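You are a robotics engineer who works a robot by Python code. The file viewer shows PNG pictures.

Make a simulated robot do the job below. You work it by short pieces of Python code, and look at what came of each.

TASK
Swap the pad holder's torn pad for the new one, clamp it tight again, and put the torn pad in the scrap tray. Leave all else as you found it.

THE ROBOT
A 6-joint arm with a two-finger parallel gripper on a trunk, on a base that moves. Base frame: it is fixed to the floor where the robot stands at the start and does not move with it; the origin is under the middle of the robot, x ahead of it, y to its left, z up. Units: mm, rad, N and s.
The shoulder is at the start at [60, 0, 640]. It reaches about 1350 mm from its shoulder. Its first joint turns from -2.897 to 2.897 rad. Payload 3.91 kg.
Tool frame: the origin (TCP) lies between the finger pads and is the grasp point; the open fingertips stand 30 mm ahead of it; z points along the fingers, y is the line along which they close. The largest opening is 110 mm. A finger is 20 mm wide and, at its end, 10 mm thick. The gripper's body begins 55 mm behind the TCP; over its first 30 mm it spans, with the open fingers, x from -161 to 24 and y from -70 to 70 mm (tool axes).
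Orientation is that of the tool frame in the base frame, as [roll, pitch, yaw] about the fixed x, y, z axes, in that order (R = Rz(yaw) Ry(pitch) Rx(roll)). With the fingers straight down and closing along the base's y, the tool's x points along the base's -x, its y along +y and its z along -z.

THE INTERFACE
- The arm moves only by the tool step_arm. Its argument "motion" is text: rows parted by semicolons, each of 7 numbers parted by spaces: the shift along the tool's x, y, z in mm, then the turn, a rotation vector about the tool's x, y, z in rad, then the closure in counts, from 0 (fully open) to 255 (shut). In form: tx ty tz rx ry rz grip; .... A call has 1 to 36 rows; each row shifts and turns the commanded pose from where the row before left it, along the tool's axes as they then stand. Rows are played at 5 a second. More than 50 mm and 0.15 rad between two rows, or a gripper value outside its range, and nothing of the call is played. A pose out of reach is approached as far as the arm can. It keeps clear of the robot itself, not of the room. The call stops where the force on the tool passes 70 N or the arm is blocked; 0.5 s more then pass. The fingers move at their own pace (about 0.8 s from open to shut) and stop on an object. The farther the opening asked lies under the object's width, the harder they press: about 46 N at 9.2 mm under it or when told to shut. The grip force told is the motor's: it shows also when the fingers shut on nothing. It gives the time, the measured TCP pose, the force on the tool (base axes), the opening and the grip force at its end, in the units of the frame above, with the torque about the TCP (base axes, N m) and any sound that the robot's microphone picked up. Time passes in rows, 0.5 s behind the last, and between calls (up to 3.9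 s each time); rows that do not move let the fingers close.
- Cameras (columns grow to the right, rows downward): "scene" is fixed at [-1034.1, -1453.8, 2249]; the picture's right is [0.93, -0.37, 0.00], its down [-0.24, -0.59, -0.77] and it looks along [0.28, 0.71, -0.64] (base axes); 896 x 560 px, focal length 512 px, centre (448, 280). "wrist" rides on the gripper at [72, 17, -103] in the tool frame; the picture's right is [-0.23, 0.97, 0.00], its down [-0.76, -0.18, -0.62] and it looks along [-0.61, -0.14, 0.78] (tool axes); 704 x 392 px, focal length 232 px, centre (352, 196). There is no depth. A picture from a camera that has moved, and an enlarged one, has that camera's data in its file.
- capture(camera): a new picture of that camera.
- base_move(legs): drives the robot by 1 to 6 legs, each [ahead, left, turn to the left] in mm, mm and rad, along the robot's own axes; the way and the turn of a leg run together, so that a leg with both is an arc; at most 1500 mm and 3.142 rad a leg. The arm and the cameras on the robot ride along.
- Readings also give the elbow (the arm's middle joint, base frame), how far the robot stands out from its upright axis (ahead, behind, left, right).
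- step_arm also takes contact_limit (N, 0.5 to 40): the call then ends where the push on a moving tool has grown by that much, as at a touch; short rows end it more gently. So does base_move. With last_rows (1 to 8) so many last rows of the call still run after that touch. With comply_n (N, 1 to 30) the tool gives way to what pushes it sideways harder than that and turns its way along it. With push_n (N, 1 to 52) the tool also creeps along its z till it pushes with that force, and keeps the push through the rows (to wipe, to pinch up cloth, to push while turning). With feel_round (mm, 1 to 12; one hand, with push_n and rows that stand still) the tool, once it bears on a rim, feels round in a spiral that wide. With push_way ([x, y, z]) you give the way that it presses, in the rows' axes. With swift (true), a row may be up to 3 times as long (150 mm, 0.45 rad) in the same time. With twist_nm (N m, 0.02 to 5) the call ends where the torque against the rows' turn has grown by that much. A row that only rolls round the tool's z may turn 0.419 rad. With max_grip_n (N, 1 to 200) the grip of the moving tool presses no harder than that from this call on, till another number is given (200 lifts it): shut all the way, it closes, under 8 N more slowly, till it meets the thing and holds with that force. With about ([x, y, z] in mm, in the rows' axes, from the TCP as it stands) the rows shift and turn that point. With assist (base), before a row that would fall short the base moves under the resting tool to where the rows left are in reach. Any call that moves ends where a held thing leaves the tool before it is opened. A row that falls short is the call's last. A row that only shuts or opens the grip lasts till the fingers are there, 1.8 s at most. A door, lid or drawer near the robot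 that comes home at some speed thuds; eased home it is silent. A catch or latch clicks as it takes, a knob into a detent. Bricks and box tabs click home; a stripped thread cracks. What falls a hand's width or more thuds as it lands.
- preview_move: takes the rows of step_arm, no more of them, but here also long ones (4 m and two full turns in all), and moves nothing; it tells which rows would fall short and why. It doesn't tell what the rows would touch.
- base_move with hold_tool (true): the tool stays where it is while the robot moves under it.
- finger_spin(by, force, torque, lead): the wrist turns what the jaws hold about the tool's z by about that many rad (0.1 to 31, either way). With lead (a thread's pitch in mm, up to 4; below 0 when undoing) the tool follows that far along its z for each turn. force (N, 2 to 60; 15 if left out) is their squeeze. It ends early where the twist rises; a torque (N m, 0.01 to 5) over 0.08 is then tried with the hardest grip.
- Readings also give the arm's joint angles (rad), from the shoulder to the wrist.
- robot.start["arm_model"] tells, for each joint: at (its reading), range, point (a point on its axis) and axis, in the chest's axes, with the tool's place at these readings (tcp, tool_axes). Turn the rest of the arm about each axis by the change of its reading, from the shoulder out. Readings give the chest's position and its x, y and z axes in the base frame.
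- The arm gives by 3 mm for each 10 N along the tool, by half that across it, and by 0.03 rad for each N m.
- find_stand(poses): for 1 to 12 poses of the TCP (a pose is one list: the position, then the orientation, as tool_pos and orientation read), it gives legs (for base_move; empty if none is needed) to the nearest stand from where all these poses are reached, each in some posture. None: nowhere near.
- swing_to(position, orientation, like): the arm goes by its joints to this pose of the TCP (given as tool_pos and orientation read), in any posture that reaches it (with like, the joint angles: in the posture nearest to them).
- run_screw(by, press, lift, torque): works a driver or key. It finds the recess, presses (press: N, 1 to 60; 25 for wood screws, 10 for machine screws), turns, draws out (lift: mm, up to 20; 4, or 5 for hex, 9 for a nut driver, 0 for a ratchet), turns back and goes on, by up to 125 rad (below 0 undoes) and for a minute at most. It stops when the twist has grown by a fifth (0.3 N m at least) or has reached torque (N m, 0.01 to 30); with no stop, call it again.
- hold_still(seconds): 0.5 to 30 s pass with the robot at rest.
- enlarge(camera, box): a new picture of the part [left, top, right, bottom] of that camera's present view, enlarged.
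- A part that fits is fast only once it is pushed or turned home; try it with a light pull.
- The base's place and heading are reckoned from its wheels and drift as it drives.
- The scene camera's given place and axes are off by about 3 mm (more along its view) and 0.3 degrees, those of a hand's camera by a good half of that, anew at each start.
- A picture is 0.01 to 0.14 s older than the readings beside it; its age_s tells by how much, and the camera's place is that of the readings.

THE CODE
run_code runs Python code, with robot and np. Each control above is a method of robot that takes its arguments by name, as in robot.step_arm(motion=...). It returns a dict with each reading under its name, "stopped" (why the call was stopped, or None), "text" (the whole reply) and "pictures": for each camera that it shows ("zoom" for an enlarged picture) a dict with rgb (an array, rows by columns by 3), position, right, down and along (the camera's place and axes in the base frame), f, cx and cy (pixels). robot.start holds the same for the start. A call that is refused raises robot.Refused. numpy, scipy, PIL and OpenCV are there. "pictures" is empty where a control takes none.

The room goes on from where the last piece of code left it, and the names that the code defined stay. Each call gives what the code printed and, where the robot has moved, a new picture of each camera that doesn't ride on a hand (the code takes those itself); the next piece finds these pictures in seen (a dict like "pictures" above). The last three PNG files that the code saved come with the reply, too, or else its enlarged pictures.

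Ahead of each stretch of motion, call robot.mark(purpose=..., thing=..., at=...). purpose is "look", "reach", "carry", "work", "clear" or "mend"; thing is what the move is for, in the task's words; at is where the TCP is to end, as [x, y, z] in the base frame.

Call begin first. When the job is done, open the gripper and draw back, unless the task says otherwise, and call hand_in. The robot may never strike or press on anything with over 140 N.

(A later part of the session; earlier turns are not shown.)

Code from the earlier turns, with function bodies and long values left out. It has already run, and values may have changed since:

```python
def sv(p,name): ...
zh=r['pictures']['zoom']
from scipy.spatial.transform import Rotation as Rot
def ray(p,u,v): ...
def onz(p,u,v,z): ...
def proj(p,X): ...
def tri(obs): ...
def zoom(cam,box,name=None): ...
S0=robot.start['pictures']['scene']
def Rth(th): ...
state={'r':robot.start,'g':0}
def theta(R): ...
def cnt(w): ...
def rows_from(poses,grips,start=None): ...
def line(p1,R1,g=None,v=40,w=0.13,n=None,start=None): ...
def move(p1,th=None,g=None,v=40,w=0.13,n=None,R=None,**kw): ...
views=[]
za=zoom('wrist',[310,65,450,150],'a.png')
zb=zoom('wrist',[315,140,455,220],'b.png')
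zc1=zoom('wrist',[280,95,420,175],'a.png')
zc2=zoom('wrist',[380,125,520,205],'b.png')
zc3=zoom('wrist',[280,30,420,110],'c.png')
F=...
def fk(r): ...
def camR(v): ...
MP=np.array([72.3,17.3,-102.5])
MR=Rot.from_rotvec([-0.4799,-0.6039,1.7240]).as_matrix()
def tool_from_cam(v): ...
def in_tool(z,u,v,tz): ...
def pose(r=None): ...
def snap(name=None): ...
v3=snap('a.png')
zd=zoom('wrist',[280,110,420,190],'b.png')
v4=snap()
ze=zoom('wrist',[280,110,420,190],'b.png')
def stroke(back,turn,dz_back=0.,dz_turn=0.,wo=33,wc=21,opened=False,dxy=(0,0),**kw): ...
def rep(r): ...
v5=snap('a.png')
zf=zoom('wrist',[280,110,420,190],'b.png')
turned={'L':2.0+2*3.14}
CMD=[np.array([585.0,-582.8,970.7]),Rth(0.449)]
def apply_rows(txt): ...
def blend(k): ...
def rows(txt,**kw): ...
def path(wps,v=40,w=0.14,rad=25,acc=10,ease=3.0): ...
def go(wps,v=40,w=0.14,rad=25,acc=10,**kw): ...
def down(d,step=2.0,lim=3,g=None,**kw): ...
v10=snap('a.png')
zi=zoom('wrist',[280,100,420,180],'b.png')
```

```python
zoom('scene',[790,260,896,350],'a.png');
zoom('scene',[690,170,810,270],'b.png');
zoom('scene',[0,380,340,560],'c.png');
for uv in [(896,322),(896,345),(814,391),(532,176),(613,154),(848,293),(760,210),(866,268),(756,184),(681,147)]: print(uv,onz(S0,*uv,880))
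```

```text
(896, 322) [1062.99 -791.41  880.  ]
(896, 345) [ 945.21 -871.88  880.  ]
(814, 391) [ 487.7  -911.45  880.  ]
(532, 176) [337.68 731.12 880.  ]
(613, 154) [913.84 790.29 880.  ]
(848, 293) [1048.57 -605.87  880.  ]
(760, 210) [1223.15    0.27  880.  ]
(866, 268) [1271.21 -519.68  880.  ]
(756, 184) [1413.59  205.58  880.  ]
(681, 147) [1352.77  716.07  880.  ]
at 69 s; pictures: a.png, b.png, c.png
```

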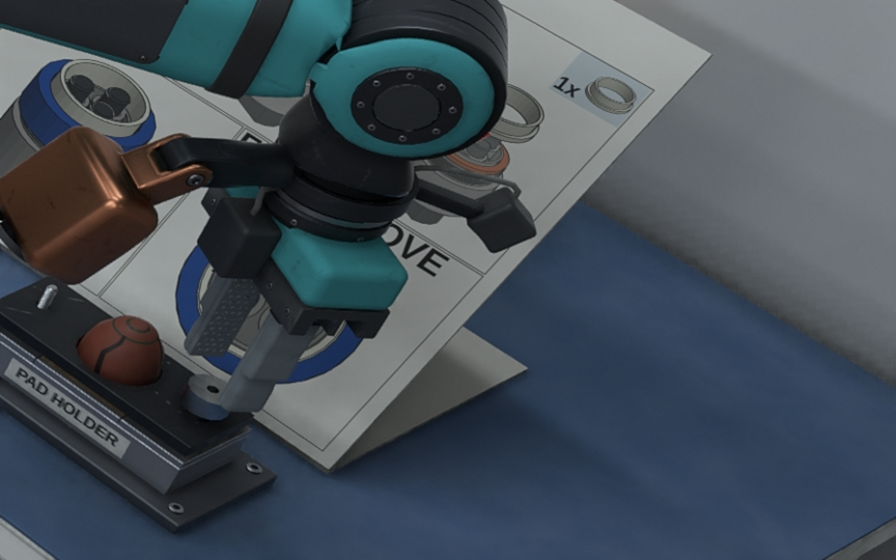

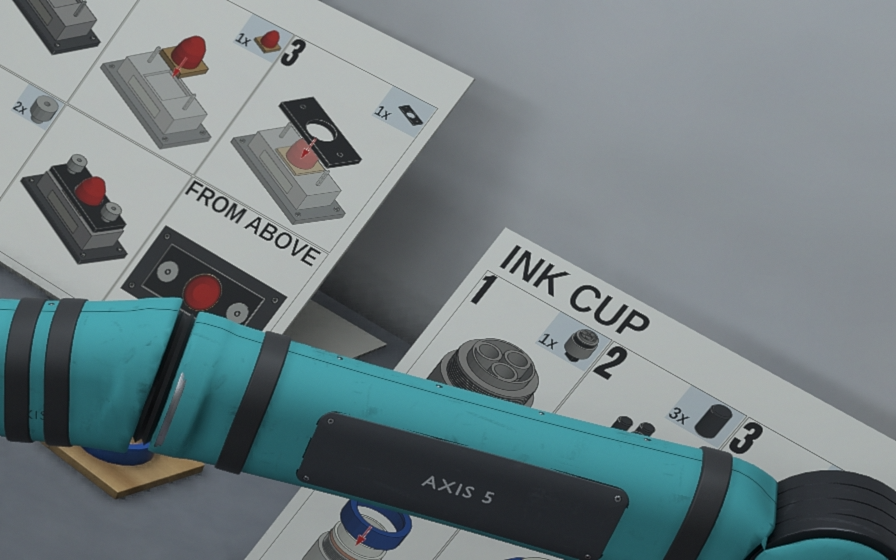

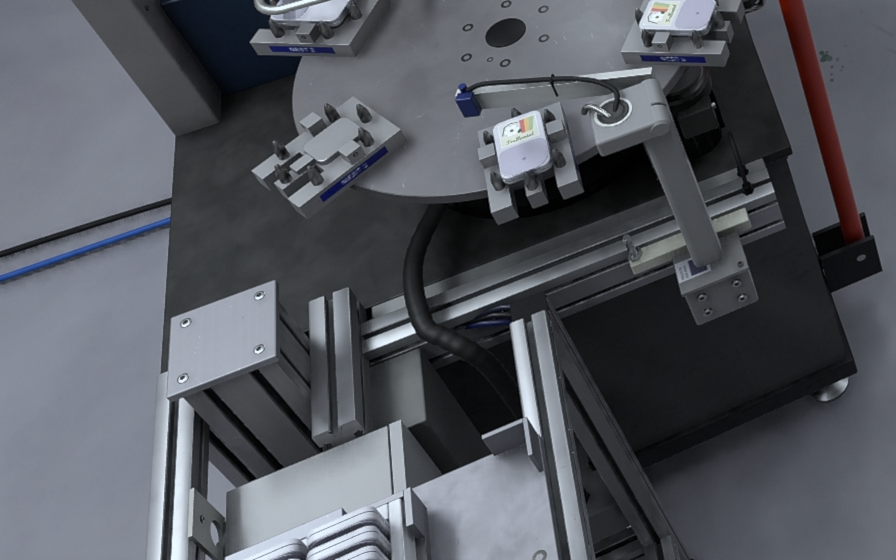

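```python
go([([594.6,-686.6,961.5],3.59,34)],v=12,acc=6)
v11=snap(); zj=zoom('wrist',[280,110,420,190],'b.png'); print(pose()[0],CMD[0])
robot.mark(purpose='work',thing='right thumb nut of the pad holder',at=[595,-687,962])
rows('0 0 0 0 0 0 255; 0 0 0 0 0 -0.03 255; 0 0 0 0 0 -0.03 255')
v12=snap(); zk=zoom('wrist',[280,110,420,190],'c.png'); print(pose()[0],CMD[0])
```

```text
t=70.0 pos [ 595.2 -685.7  962.3] th 3.586 zax [-2. -4.] F [-0.1, -0.6, -0.5] T [0.0, -0.02, 0.02] w 35.3 ff 0.1 stop: None
[ 595.52 -685.56  962.4 ] [ 594.75 -686.37  961.7 ]
t=71.3 pos [ 595.4 -685.4  962. ] th 3.536 zax [-4. -1.] F [1.3, -2.1, -0.2] T [-0.01, -0.05, -0.08] w 23.6 ff 46.0 stop: None
[ 595.31 -686.09  962.25] [ 594.91 -686.13  961.77]
at 71 s; pictures: scene, b.png, c.png
```

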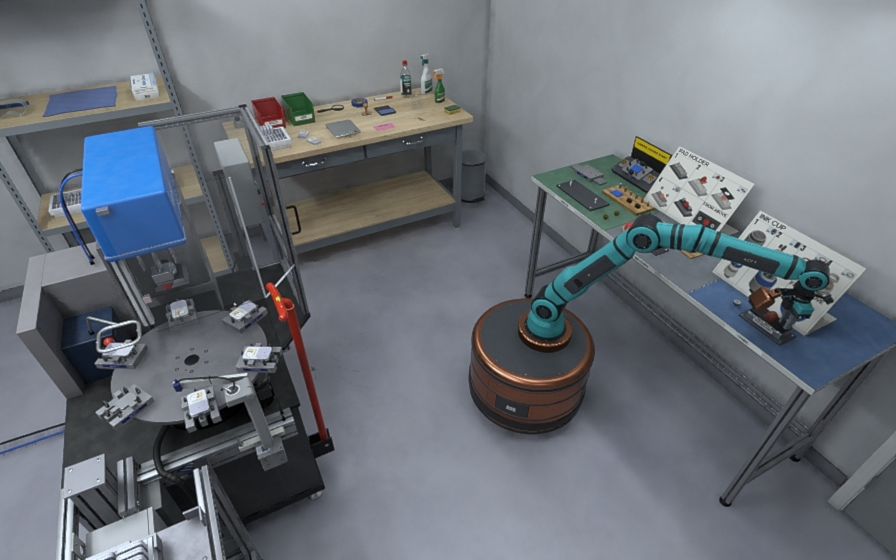

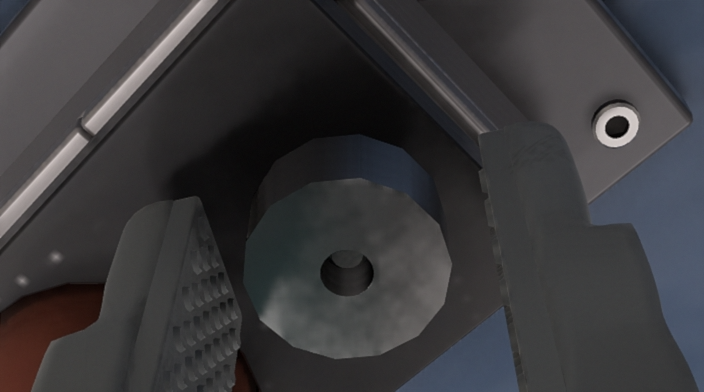

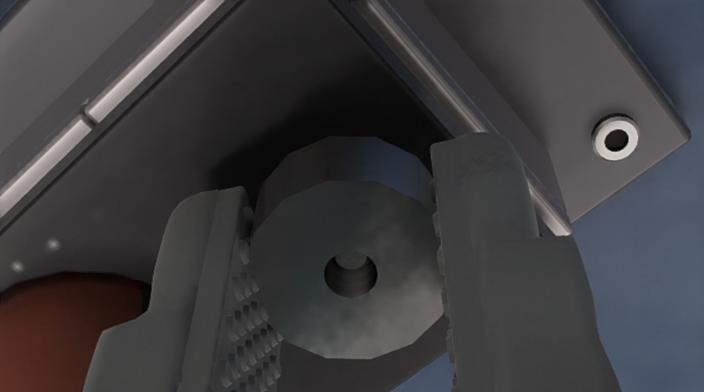

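```python
r=rows('; '.join(['0 0 -0.0625 0 0 -0.385 255']*8)); turned['R']=3.14
snap(); zoom('wrist',[280,110,420,190],'a.png')
if not r['stopped']:
    for i in range(4):
        r=stroke(3.14,-3.14,0.3 if i==0 else 0,-0.5,wc=18); turned['R']+=3.14
        if r['stopped']: break
snap(); zoom('wrist',[280,110,420,190],'b.png'); print(pose()[0],CMD[0],turned)
```

```text
t=73.5 pos [ 596.7 -686.6  961.4] th 0.447 zax [ 9. -7.] F [10.3, -6.3, -0.7] T [-0.13, -0.21, 0.0] w 23.5 ff 46.0 stop: None
t=79.4 pos [ 597.7 -686.4  964.7] th 0.444 zax [ 8. -8.] F [10.3, -6.9, 2.8] T [-0.3, -0.23, -0.04] w 23.5 ff 24.1 stop: None
t=85.3 pos [ 598.  -686.5  964.9] th 0.445 zax [ 9. -9.] F [10.3, -6.2, 0.4] T [-0.1, -0.28, -0.05] w 23.5 ff 23.4 stop: None
t=91.2 pos [ 597.3 -685.8  964.6] th 0.446 zax [ 9. -5.] F [10.7, -6.7, -0.4] T [-0.15, -0.15, 0.01] w 23.5 ff 22.4 stop: None
t=97.2 pos [ 597.6 -685.9  965.1] th 0.446 zax [  9. -12.] F [12.1, -11.2, 1.1] T [-0.32, -0.22, 0.01] w 23.5 ff 22.4 stop: None
[ 597.46 -686.48  965.39] [ 594.92 -686.13  963.96] {'L': 27.120000000000005, 'R': 15.700000000000001}
at 97 s; pictures: scene, a.png, b.png
```

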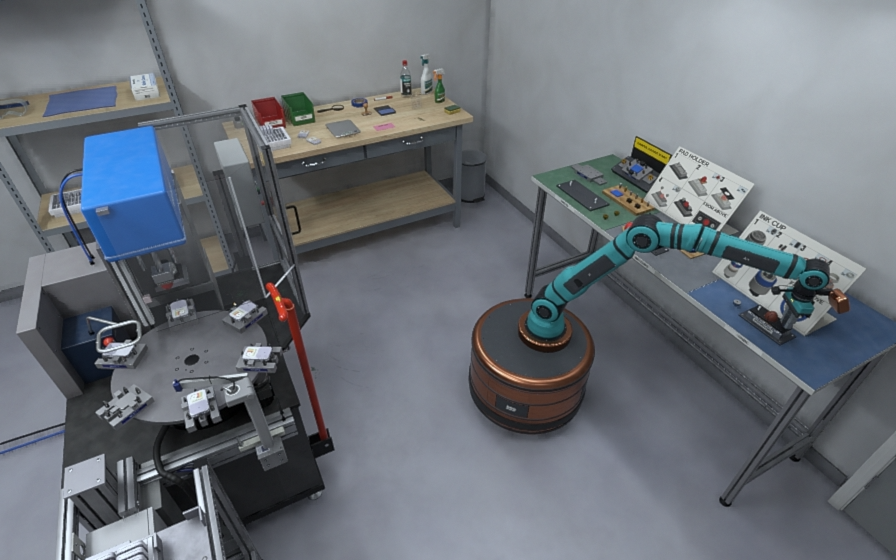

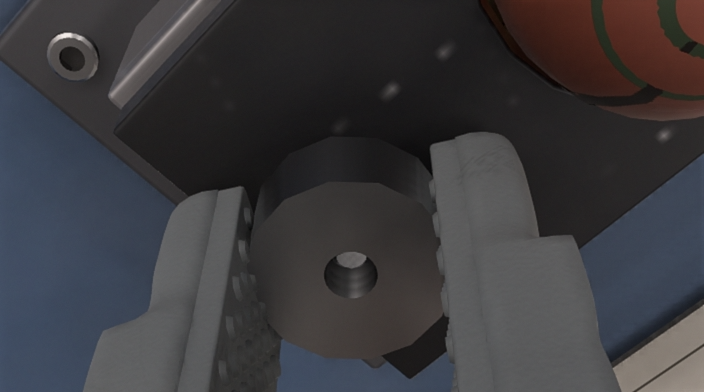

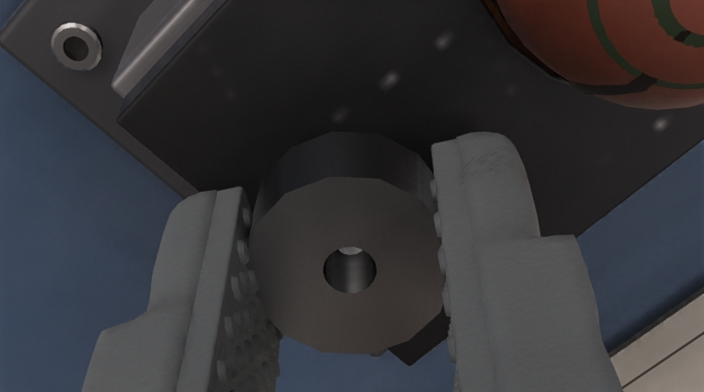

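```python
r=stroke(3.14,-3.14,0.7,-0.5,wc=18,dxy=(0.95,-0.65)); turned['R']+=3.14
for i in range(4):
    r=stroke(3.14,-3.14,0 if i==0 else 3.5,-4.0,wc=18); turned['R']+=3.14
    if r['stopped'] or r['force'][2]>-3.5: break
snap(); zl=zoom('wrist',[280,110,420,190],'b.png'); print(pose()[0],CMD[0],turned)
zoom('scene',[755,295,815,345],'a.png');
```

```text
t=103.1 pos [ 596.4 -686.6  965.5] th 0.447 zax [ 3. -1.] F [6.4, -4.6, 0.0] T [0.01, -0.08, -0.02] w 23.5 ff 22.4 stop: None
t=108.5 pos [ 596.7 -686.7  965.7] th 0.446 zax [-1. -4.] F [5.7, -2.8, -7.3] T [-0.04, -0.09, 0.02] w 23.5 ff 22.8 stop: None
t=114.1 pos [ 597.1 -686.9  966.7] th 0.448 zax [ 2. -8.] F [5.2, -4.5, -6.4] T [-0.08, -0.09, -0.01] w 23.5 ff 22.6 stop: None
t=119.9 pos [ 595.7 -687.1  971.2] th 0.446 zax [ 3. -6.] F [3.4, -3.5, -0.7] T [-0.07, -0.07, -0.03] w 23.5 ff 23.5 stop: None
[ 595.08 -687.14  971.57] [ 595.87 -686.78  968.75] {'L': 27.120000000000005, 'R': 28.26}
at 120 s; pictures: scene, b.png, a.png
```

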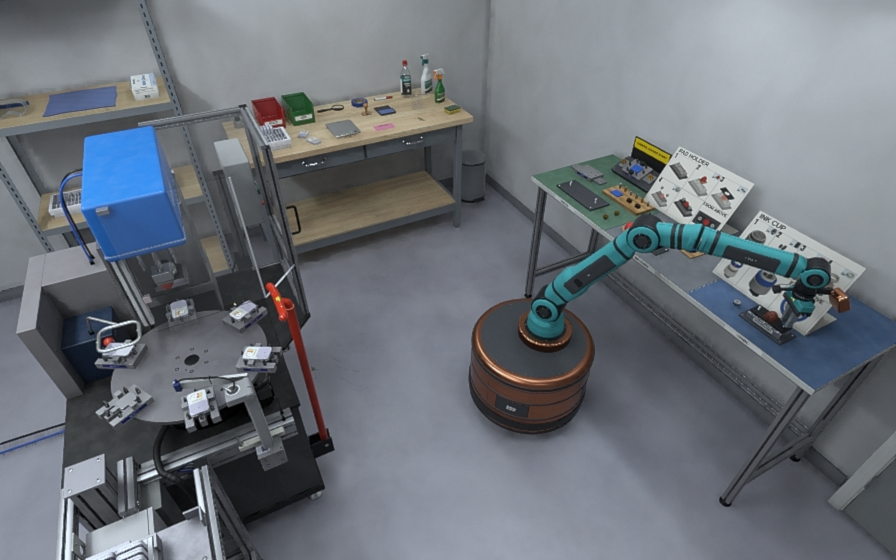

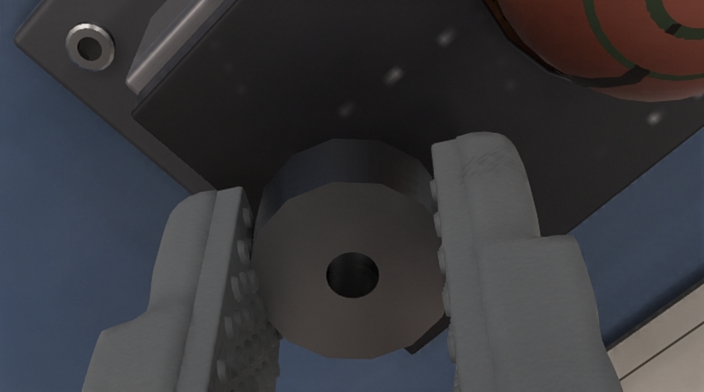

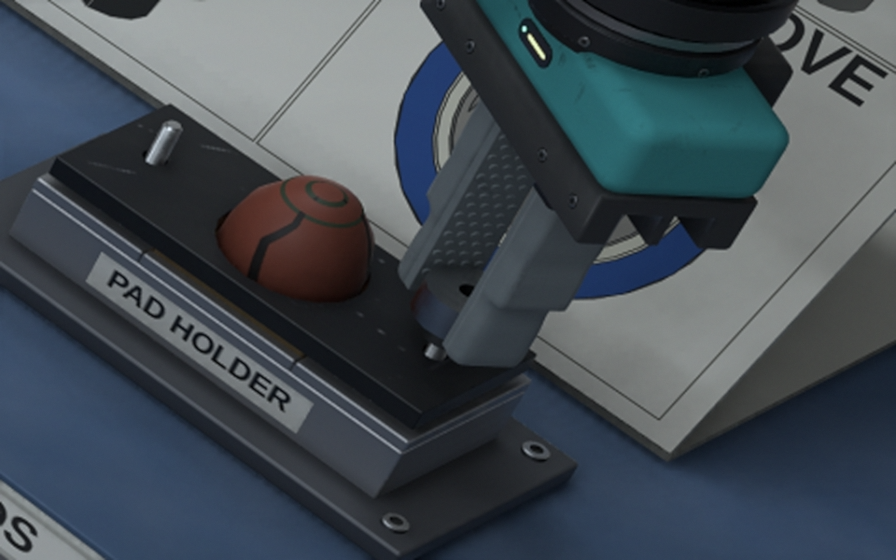

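```python
CMD[0][2]=971.0
robot.mark(purpose='carry',thing='right thumb nut, to the mat',at=[592,-762,918])
r=rows('0 0 -5 0 0 0 %d; 0 0 -5 0 0 0 %d; 0 0 -5 0 0 0 %d'%((cnt(18),)*3),contact_limit=12)
if not r['stopped']:
    snap(); zoom('wrist',[280,110,420,190],'c.png')
    go([([596,-690,995],0.55,None),([592,-762,985],1.25,None),([592,-762,926],1.476,None)])
    r=down(16,2.0,3)
    snap('a.png'); zg=zoom('wrist',[280,110,420,190],'b.png'); zoom('scene',[745,290,845,370],'c.png'); print(pose()[0])
```

```text
t=121.0 pos [ 595.9 -686.   985.9] th 0.450 zax [ 1. -3.] F [-0.8, 0.9, -1.0] T [0.01, 0.0, -0.04] w 23.5 ff 22.7 stop: None
t=123.6 pos [ 589.7 -762.9  925.8] th 1.471 zax [ 2. -6.] F [0.4, 0.1, -0.5] T [0.02, -0.04, 0.02] w 23.5 ff 22.6 stop: None
t=125.5 pos [ 590.6 -762.4  916.3] th 1.471 zax [ 2. -8.] F [0.5, -0.8, -0.2] T [0.03, -0.02, -0.03] w 23.5 ff 22.8 stop: stopped in row 7: the force on the tool changed by as much as was asked; the commanded pose now lies on the row's line, as far along as the tool got
   | stopped in row 7: the force on the tool changed by as much as was asked; the commanded pose now lies on the row's line, as far along as the tool got
[ 590.96 -761.35  916.97]
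at 125 s; pictures: scene, a.png, b.png, c.png
```

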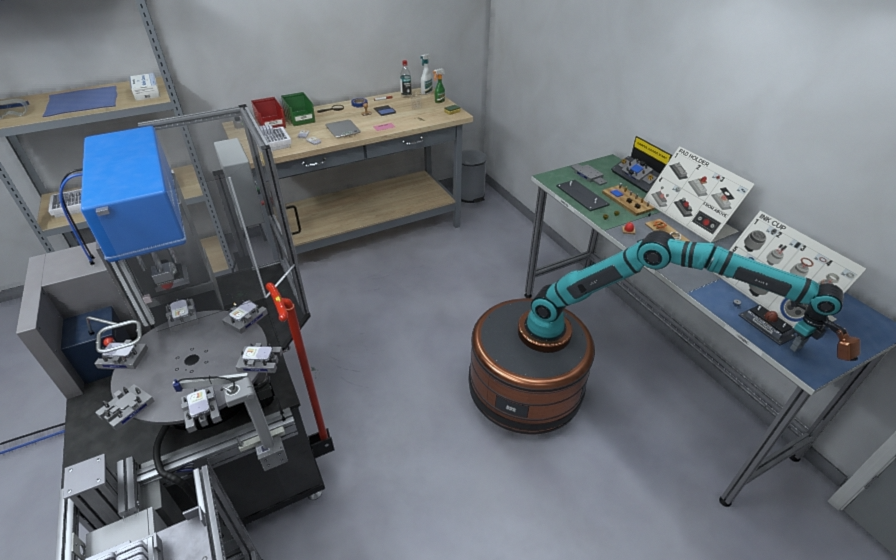

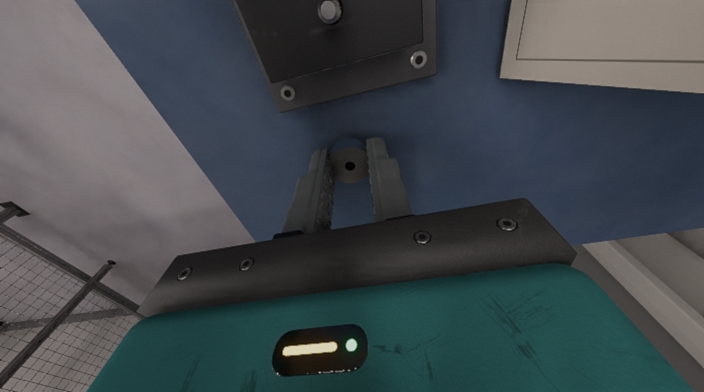

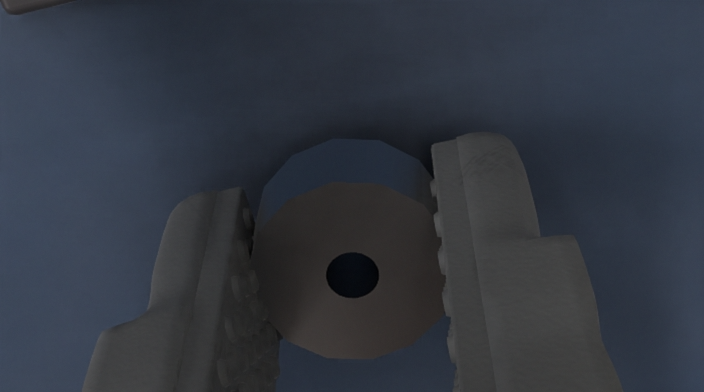

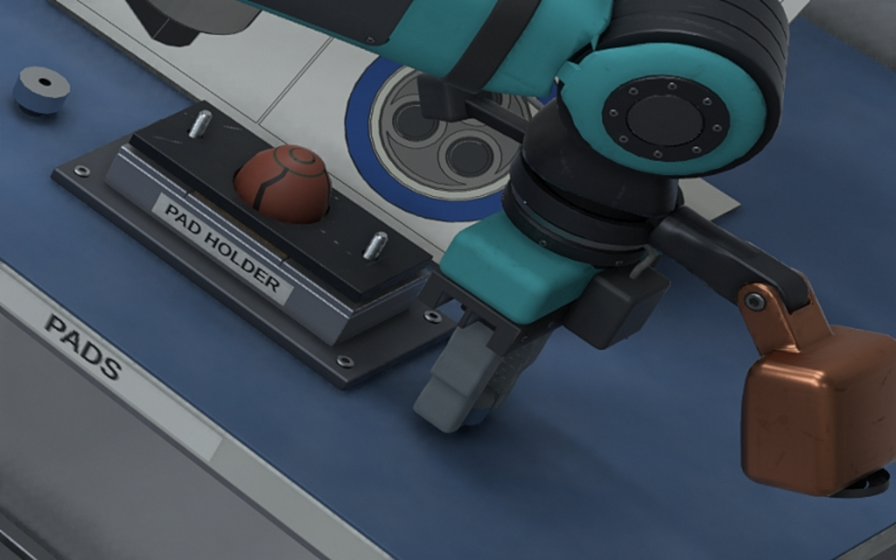

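```python
nutR_park=pose()[0].copy()
zm=zoom('wrist',[260,0,460,112]); vm=views[-1]; sv(zm,'m.png')
robot.mark(purpose='clear',thing='right thumb nut',at=[591,-762,917])
rows('0 0 0 0 0 0 %d'%cnt(38))
robot.mark(purpose='reach',thing='clamp plate of the pad holder',at=[590,-635,949])
go([([591,-762,995],1.476,44),([590.3,-634.8,998],1.476,72),([590.3,-634.8,968],1.476,72)],rad=20)
v13=snap(); zp1=zoom('wrist',[270,40,450,140],'a.png'); zp2=zoom('wrist',[265,120,445,220],'b.png'); print(pose()[0],CMD[0])
```

```text
t=126.0 pos [ 590.1 -761.7  917.6] th 1.471 zax [ 2. -6.] F [-0.1, 1.1, -0.2] T [0.0, -0.02, -0.01] w 38.5 ff 0.0 stop: None
   | mean force: [0.19, -0.2, 0.17]
t=128.5 pos [ 592.4 -635.4  969.9] th 1.481 zax [4. 5.] F [0.7, -0.5, -0.5] T [0.0, 0.0, -0.01] w 70.2 ff 0.0 stop: None
[ 592.22 -635.23  969.61] [ 590.83 -634.95  968.48]
at 128 s; pictures: scene, m.png, a.png, b.png
```

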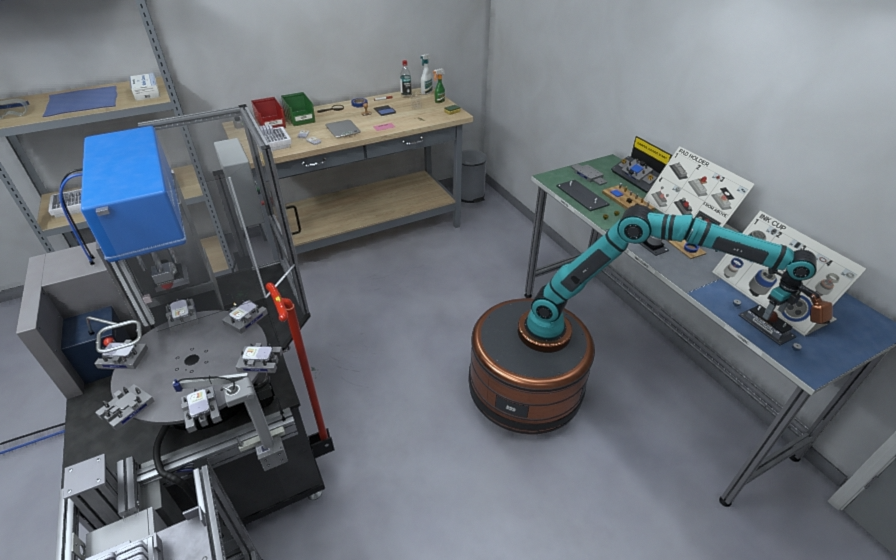

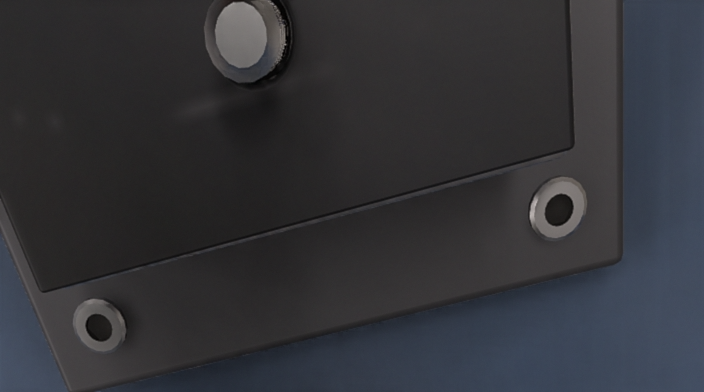

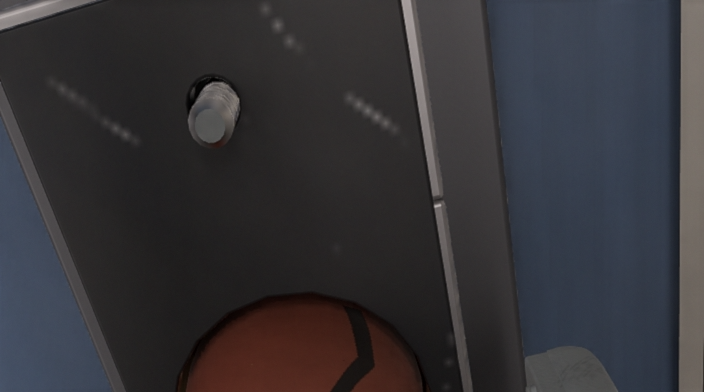

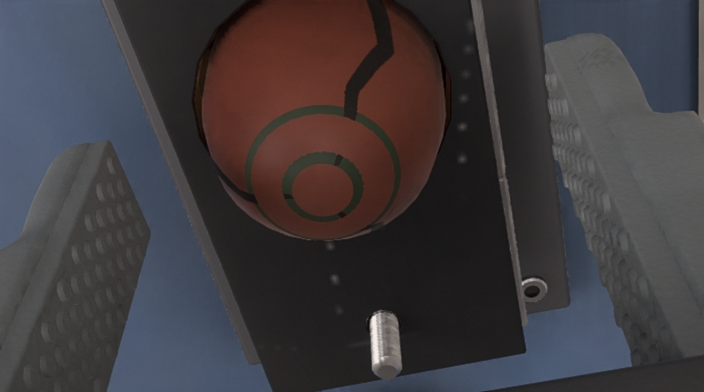

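```python
zp3=zoom('wrist',[230,0,410,100],'a.png'); sv(v13,'b.png')
zs13=zoom('scene',[740,295,800,345],'c.png')
for k in ('sFL','sBL','pFL','pBL'): print(k,proj(zp3,tri(F[k])[0]))
```

```text
sFL [133.16  81.09]
sBL [559.67 -53.11]
pFL [141.07 183.16]
pBL [548.76  65.79]
at 128 s; pictures: a.png, b.png, c.png
```

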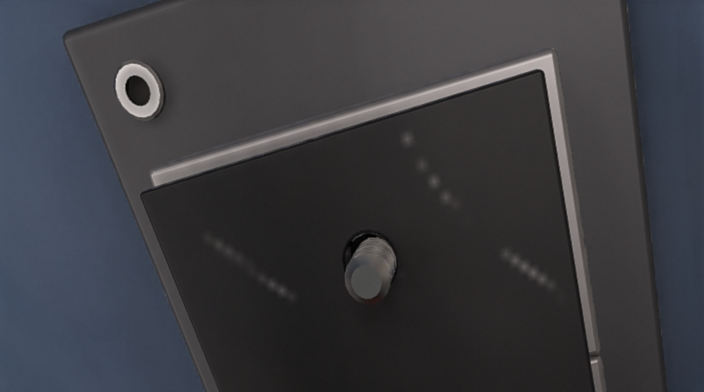

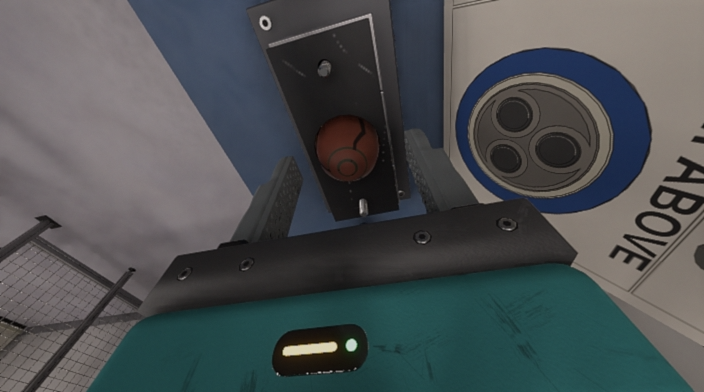

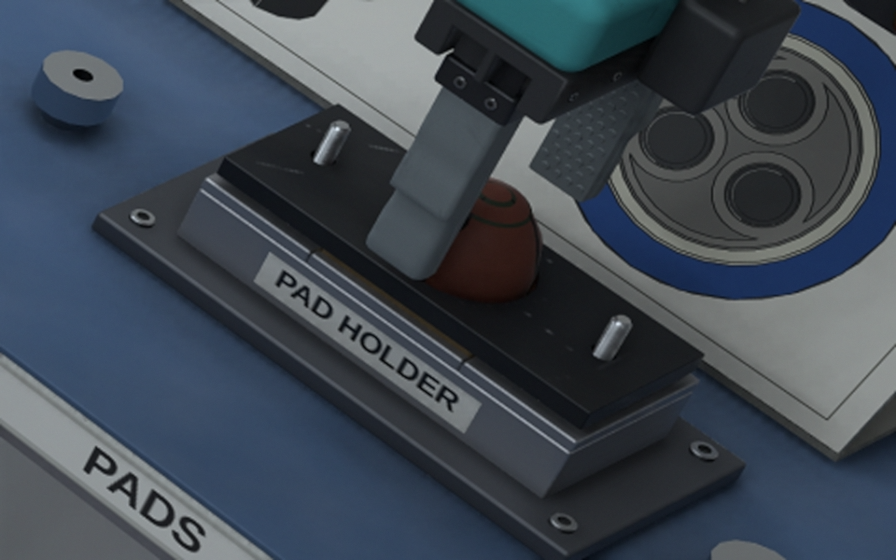

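```python
from scipy.optimize import least_squares
OBS=[(za,340.5,315,'nutL'),(zc1,354.7,179.5,'nutL'),(zd,371,285,'nutL'),(zb,378,325,'nutR'),(zc2,344,292.5,'nutR'),(zi,349.7,244.5,'nutR'),(zj,347,273,'nutR'),
(za,166.5,154,'sFL'),(zc1,154.5,146,'sFL'),(zd,127,196,'sFL'),(zp3,138.5,90,'sFL'),(za,440,86,'sBL'),(zc3,314,125,'sBL'),(ze,612,168,'sBL'),(zf,622,126.5,'sBL'),
(zb,477,253,'sBR'),(zc2,471,80,'sBR'),(zm,559,209,'sBR'),(zp2,532.5,290.5,'sBR'),(zb,258,295,'sFR'),(zm,98.5,326.5,'sFR'),(zi,594.5,128.5,'sFR'),(zj,616.5,126,'sFR'),
(za,202,243,'pFL'),(zc1,203,224,'pFL'),(zp3,140,193,'pFL'),(za,443,187,'pBL'),(zc3,359,246,'pBL'),(zp3,544,69,'pBL'),(zb,475,302,'pBR'),(zc2,477,158,'pBR'),(zm,574.5,149,'pBR'),(zp2,526,353,'pBR'),(zb,279,336,'pFR'),(zm,41,293,'pFR'),
(zm,241,34,'tR'),(zp3,367,282,'tL'),(zp2,387.5,371,'tR'),(v3,343,68.5,'sBL'),(v3,501.5,167,'sBR'),(v10,343.5,62,'sBR'),(v10,237,183.5,'sBL'),(v4,354,68.5,'sFL'),(v4,216,180,'sFR'),(v5,344,66,'sFL'),(v5,229,194.5,'sFR')]
def hp(h,k):
    a,b,zs,c,d,s,zt,zn=h[6:14]
    sx={'F':-1,'B':1}; sy={'L':1,'R':-1}
    if k[0]=='s': q=[a*sx[k[1]],b*sy[k[2]],zs]
    elif k[0]=='p': q=[c*sx[k[1]],d*sy[k[2]],0]
    elif k[0]=='t': q=[0,s*sy[k[1]],zt]
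    else: q=[0,s*sy[k[3]],zn]
    return h[:3]+Rot.from_rotvec(h[3:6]).apply(q)
def vof(z):
    for v in views:
        if np.allclose(v['position'],z['position'],atol=0.01) and np.allclose(v['right'],z['right'],atol=1e-4): return v
def bundle(OBS):
    VS=[];idx=[]
    for z,_,_,_ in OBS:
        v=vof(z)
        j=[i for i,w in enumerate(VS) if w is v]
        if not j: VS.append(v); j=[len(VS)-1]
        idx.append(j[0])
    pri=[]
    for v in VS:
        a,A=v['tool'];b,B=tool_from_cam(v);pri.append(((a+b)/2,Rot.from_matrix([A,B]).mean().as_matrix()))
    def res(x):
        h=x[:14]; mp=MP+x[14:17]; mr=Rot.from_rotvec(x[17:20]).as_matrix()@MR; out=[]
        T=[(pri[i][0]+x[20+6*i:23+6*i],Rot.from_rotvec(x[23+6*i:26+6*i]).as_matrix()@pri[i][1]) for i in range(len(VS))]
        for (z,u,v,k),i in zip(OBS,idx):
            p,R=T[i]; c=mr.T@(R.T@(hp(h,k)-p)-mp); s=1.5 if k[0]=='p' else 0.7
            out+= [(z['cx']-0.5+z['f']*c[0]/c[2]-u+0.5)/s,(z['cy']+z['f']*c[1]/c[2]-v)/s]
        out+=list(x[14:17]/1.5)+list(x[17:20]/0.003)+list(h[3:5]/0.005)
        for i in range(len(VS)): out+=list(x[20+6*i:23+6*i]/0.5)+list(x[23+6*i:26+6*i]/0.002)
        return np.array(out)
    x0=np.r_[590,-635,924,0,0,0.095,35,79,-34,28,68,52,15,20,np.zeros(6+6*len(VS))]
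    s=least_squares(res,x0,x_scale='jac'); return s,VS,pri
s,VS,pri=bundle(OBS)
sd=np.sqrt(np.diag(np.linalg.inv(s.jac.T@s.jac)))
print('cost',2*s.cost,len(s.fun)-len(s.x)); H=s.x[:14]
print(H[:3],H[3:6]*1000,H[6:]); print(sd[:14]); print('mount',s.x[14:17],s.x[17:20]*1000,sd[14:17],sd[17:20]*1000)
print(np.round(s.fun[:2*len(OBS)],1))
for i,v in enumerate(VS): print(pri[i][0],s.x[20+6*i:23+6*i],s.x[23+6*i:26+6*i]*1000)
```

```text
cost 73.09199679731714 80
[ 590.79 -634.88  922.38] [ 2.59  1.41 98.75] [ 35.16  80.2  -36.29  28.78  67.96  52.01  14.94  20.21]
[0.21 0.21 1.59 0.   0.   0.   0.11 0.19 0.29 0.11 0.17 0.13 0.34 0.26]
mount [-0.1   0.97  0.12] [-0.96  3.47 -1.13] [0.38 0.32 1.5 ] [1.26 1.54 2.07]
[-0.3 -0.5  0.2  0.4  0.5  0.3  0.8 -0.6 -0.   0.1 -0.2  0.1  0.1 -0.2
  0.2  0.5  0.6 -0.1 -0.5 -0.4 -1.5  0.6 -0.  -0.8  0.3 -0.5 -0.3 -0.2
 -0.1  0.2 -2.4  1.4 -0.7 -0.4  0.5 -0.3  0.3 -0.2  1.5 -0.8  0.6  0.5
 -0.   0.1  0.3  0.3 -0.6  1.1 -0.2  0.1  3.  -1.2  1.  -0.3 -1.4 -0.6
  2.8  0.6  0.3 -0.3  0.5  1.  -0.5  0.6  0.1  0.3  0.   0.8 -0.4 -1.
 -0.2  0.1 -1.6 -0.2 -0.3 -0.2 -0.3 -0.2  0.6  0.2  0.   0.4  0.8 -0.4
  0.1 -0.4  0.5  1.3 -0.6  0.   0.6 -0.2]
[ 560.02 -555.25 1072.03] [ 0.19  0.27 -0.3 ] [0.51 0.53 0.64]
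[ 585.15 -583.71 1015.03] [-0.04  0.52 -0.17] [ 1.44 -0.69 -0.75]
[ 584.02 -580.65  961.41] [ 0.42 -0.17  0.41] [ 0.76 -0.59 -0.55]
[ 596.36 -687.42  985.47] [-0.26  0.61  0.03] [0.01 0.66 0.17]
[ 595.52 -685.56  962.4 ] [-0.49 -0.68  0.06] [-0.61  1.12 -0.32]
[ 592.22 -635.23  969.61] [-0.32  0.6   0.1 ] [ 0.51  0.79 -0.43]
[ 584.52 -582.98  963.94] [-0.11 -0.3  -0.08] [-0.93  0.31  1.13]
[ 585.77 -582.74  962.79] [ 0.15 -0.48  0.01] [-0.23 -0.29  0.19]
[ 590.96 -761.35  916.97] [ 0.45 -0.38 -0.06] [-0.21 -1.77  0.3 ]
at 128 s; pictures: none, as the robot has not moved
```

```python
MP2=MP+s.x[14:17]; MR2=Rot.from_rotvec(s.x[17:20]).as_matrix()@MR
def in_tool(z,u,v,tz):
    d=MR2@np.array([(u-z['cx'])/z['f'],(v-z['cy'])/z['f'],1]); return MP2+d*(tz-MP2[2])/d[2]
def proj_tool(z,X):
    c=MR2.T@(np.array(X,float)-MP2); return np.array([z['cx']+z['f']*c[0]/c[2],z['cy']+z['f']*c[1]/c[2]])
for tz in (29,30,31,32):
    print(tz,in_tool(zp2,108,141,tz),in_tool(zp2,151,235,tz),in_tool(zp2,544,46,tz),'|',in_tool(zl,243,188,tz),in_tool(zl,431,145,tz))
for tz in (18,19,20): print(in_tool(zl,352.5,275,tz))
def pnp(obs,prior=None,ret=False):
    p0,Ra=prior or pose()
    def res(x):
        p=p0+x[:3];R=Rot.from_rotvec(x[3:]).as_matrix()@Ra; out=[]
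        for z,u,v,k in obs:
            X=hp(H,k) if isinstance(k,str) else k
            out+=list((proj_tool(z,R.T@(X-p))-[u,v])/1.0)
        return np.r_[out,x[:3]/0.6,x[3:]/0.002]
    s=least_squares(res,np.zeros(6),x_scale='jac'); print('pnp res',np.round(s.fun,1))
    return p0+s.x[:3],Rot.from_rotvec(s.x[3:]).as_matrix()@Ra
# calibrate the scene camera on the holder, read plate thickness and block top
so=[(zh,170,197,'sFL'),(zh,553,475,'sFR'),(zh,680,409,'sBR'),(zh,356,103,'nutL'),(zh,613,281,'nutR'),(zh,245,143,'pFL'),(zh,573,374,'pFR'),(zh,682,324,'pBR')]
off=np.array([np.array([u,v])-proj(z,hp(H,k)) for z,u,v,k in so]); print(off)
o=off.mean(0)
HR=Rot.from_rotvec(H[3:6]).as_matrix()
def hw(q): return H[:3]+HR@np.array(q,float)
for dz in (0,-4,-6,-8,-10,-12): print(dz,proj(zh,hw([-28.8,-68,dz]))+o,proj(zh,hw([-28.8,68,dz]))+o)
zq=zoom('scene',[772,322,796,340],'a.png')
```

```text
29 [ 10.88 -34.66  29.  ] [ -8.18 -34.38  29.  ] [11.03 35.84 29.  ] | [ 10.87 -11.37  29.  ] [11.19 12.97 29.  ]
30 [ 10.41 -35.06  30.  ] [ -8.79 -34.78  30.  ] [10.56 35.98 30.  ] | [ 10.4  -11.59  30.  ] [10.72 12.93 30.  ]
31 [  9.95 -35.47  31.  ] [ -9.4  -35.19  31.  ] [10.1  36.11 31.  ] | [  9.93 -11.82  31.  ] [10.26 12.89 31.  ]
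32 [  9.48 -35.87  32.  ] [-10.01 -35.59  32.  ] [ 9.63 36.24 32.  ] | [  9.47 -12.04  32.  ] [ 9.79 12.85 32.  ]
[ 1.71  0.8  18.  ]
[ 1.13  0.65 19.  ]
[ 0.54  0.51 20.  ]
[[-22.98 -18.4 ]
 [-26.08 -19.69]
 [-27.2  -19.62]
 [-25.18 -18.41]
 [-26.38 -18.38]
 [-24.64 -16.63]
 [-29.9  -21.11]
 [-26.5  -17.62]]
0 [576.88 376.47] [243.39 140.84]
-4 [572.07 384.4 ] [239.26 148.7 ]
-6 [569.67 388.35] [237.19 152.62]
-8 [567.27 392.3 ] [235.13 156.53]
-10 [564.88 396.24] [233.07 160.44]
-12 [562.49 400.18] [231.02 164.35]
at 128 s; pictures: a.png
```

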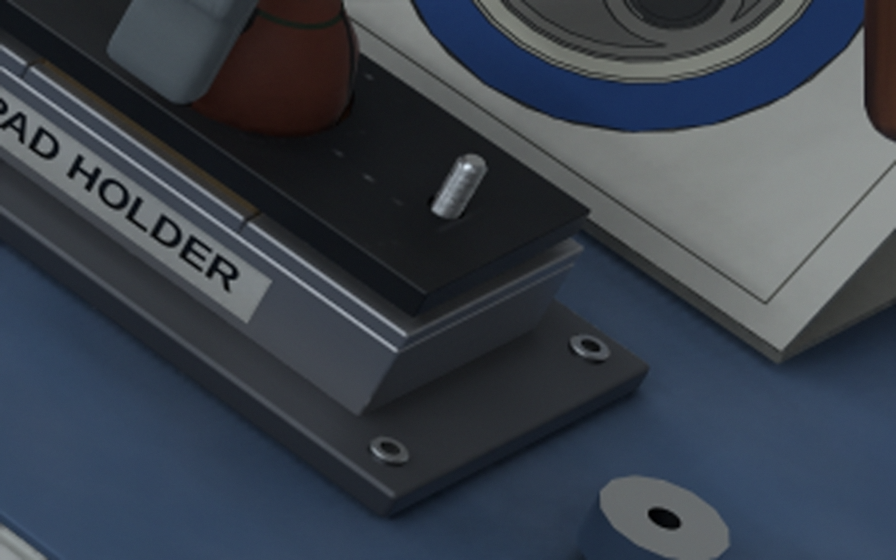

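```python
go([([590.1,-634.9,946.5],1.471,72)],v=12,acc=6)
r=rows('0 0 0 0 0 0 %d'%cnt(48))
v14=snap(); zp4=zoom('wrist',[230,0,410,100],'a.png'); zp5=zoom('wrist',[265,120,445,220],'b.png'); print(pose()[0],CMD[0])
zoom('scene',[740,295,800,345],'c.png');
```

```text
t=129.5 pos [ 591.8 -634.3  947.9] th 1.481 zax [2. 5.] F [0.2, -0.1, -0.5] T [-0.02, -0.01, -0.01] w 70.2 ff 0.0 stop: None
t=130.0 pos [ 591.8 -634.9  947.3] th 1.468 zax [3. 7.] F [0.3, -0.1, -0.6] T [0.0, 0.01, 0.02] w 57.0 ff 45.3 stop: None
   | mean force: [0.25, 0.13, -0.08]
[ 590.98 -634.16  948.04] [ 590.84 -634.79  946.96]
at 130 s; pictures: scene, a.png, b.png, c.png
```

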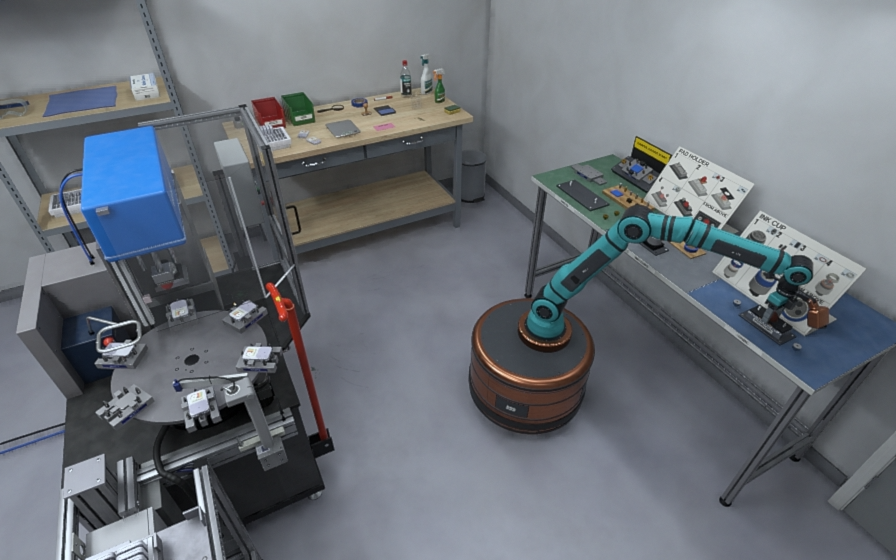

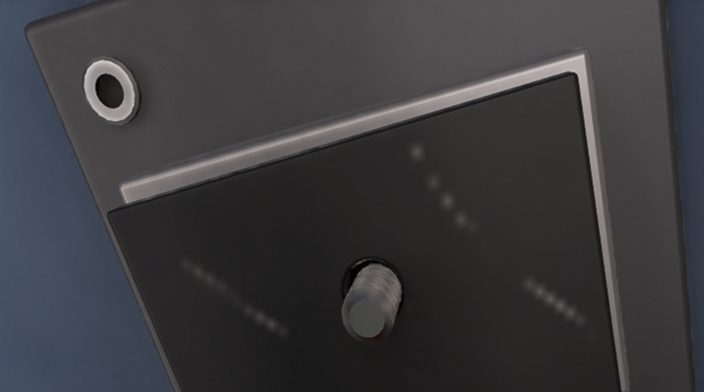

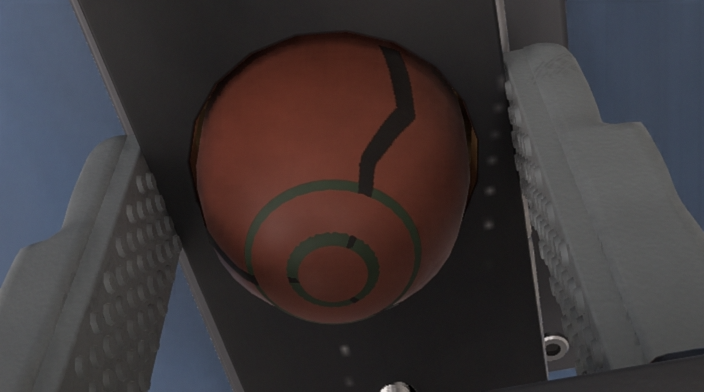

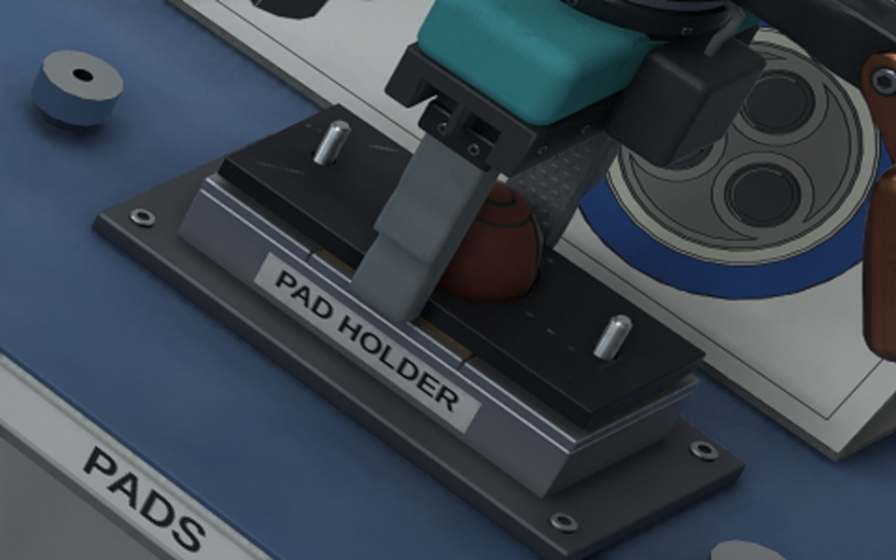

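```python
plate_grip=pose()
robot.mark(purpose='carry',thing='clamp plate, to the mat',at=[556,-400,911])
r=go([(CMD[0]+[0,0,27],None,None)],v=5,acc=5,contact_limit=10)
v15=snap(); zp6=zoom('wrist',[230,0,410,100],'a.png'); zp7=zoom('wrist',[265,120,445,220],'b.png'); print(pose()[0],CMD[0]); plate_above=pose()
zoom('scene',[740,295,800,345],'c.png');
```

```text
t=131.8 pos [ 589.8 -632.1  974.1] th 1.472 zax [-2. -0.] F [0.4, 0.1, -1.1] T [0.0, 0.02, 0.0] w 57.0 ff 45.4 stop: None
[ 590.31 -632.79  974.35] [ 590.58 -634.12  974.  ]
at 132 s; pictures: scene, a.png, b.png, c.png
```

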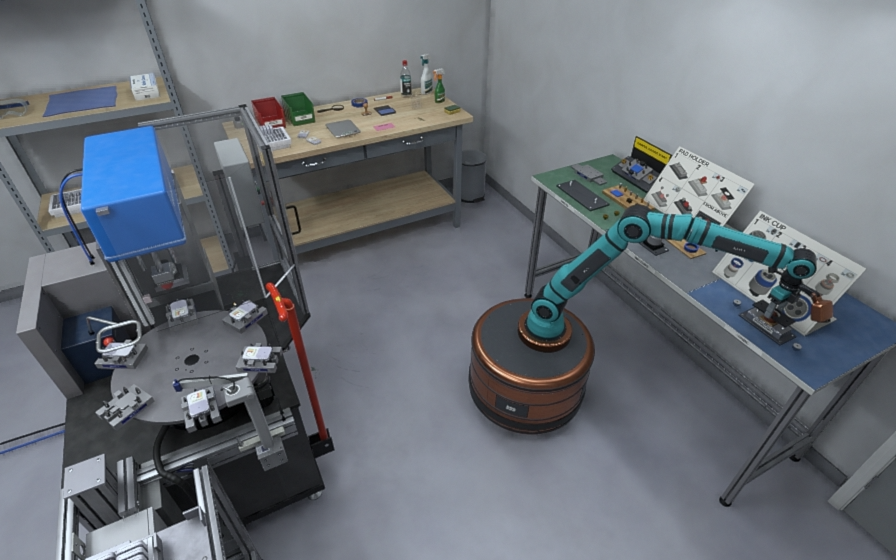

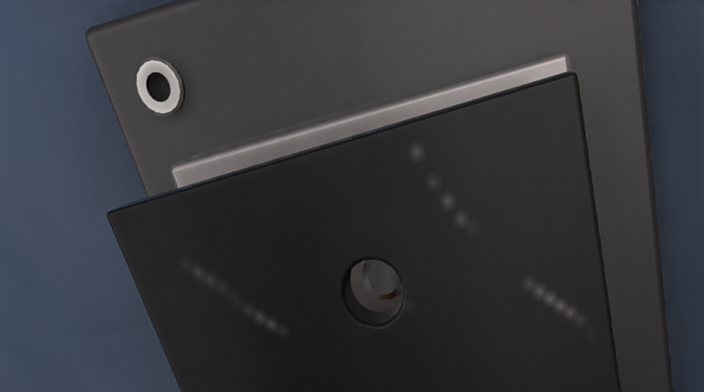

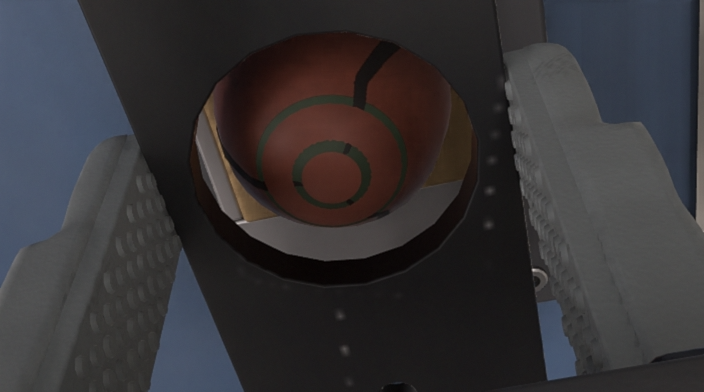

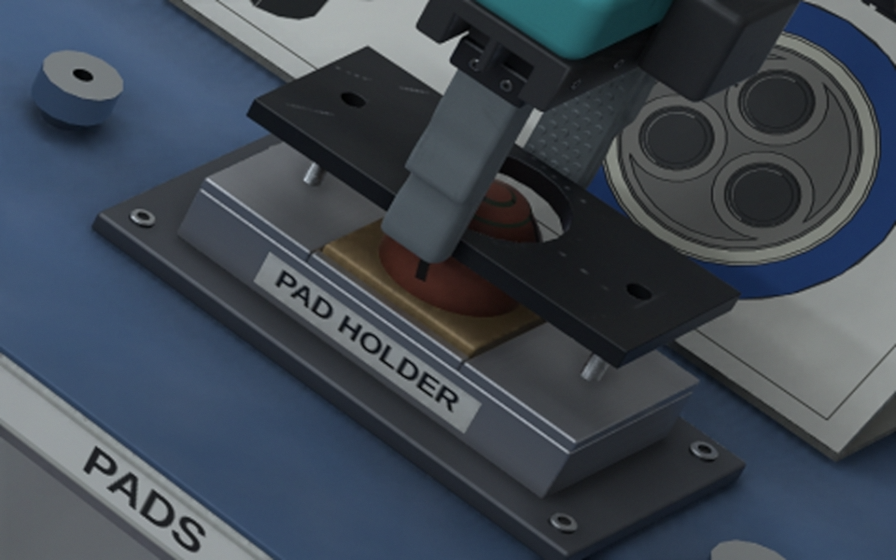

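```python
go([([590.5,-634.3,1012],None,None),([522,-408,1000],None,None),([522,-408,920],None,None)],rad=20)
r=down(18,2.0,3)
v16=snap('a.png'); zoom('wrist',[230,0,410,100],'b.png'); print(pose()[0],CMD[0])
zoom('scene',[680,260,800,345],'c.png');
```

```text
t=134.9 pos [ 522.1 -407.8  921.6] th 1.472 zax [-2. -0.] F [-0.2, -0.3, -1.0] T [-0.03, 0.0, -0.01] w 57.0 ff 44.4 stop: None
t=136.9 pos [ 522.3 -409.8  910.4] th 1.472 zax [0. 2.] F [-0.1, -0.6, -0.7] T [0.06, 0.0, -0.04] w 57.0 ff 44.5 stop: stopped in row 8: the force on the tool changed by as much as was asked; the commanded pose now lies on the row's line, as far along as the tool got
   | stopped in row 8: the force on the tool changed by as much as was asked; the commanded pose now lies on the row's line, as far along as the tool got
[ 522.36 -409.22  910.55] [ 522.3 -409.8  910.4]
at 137 s; pictures: scene, a.png, b.png, c.png
```

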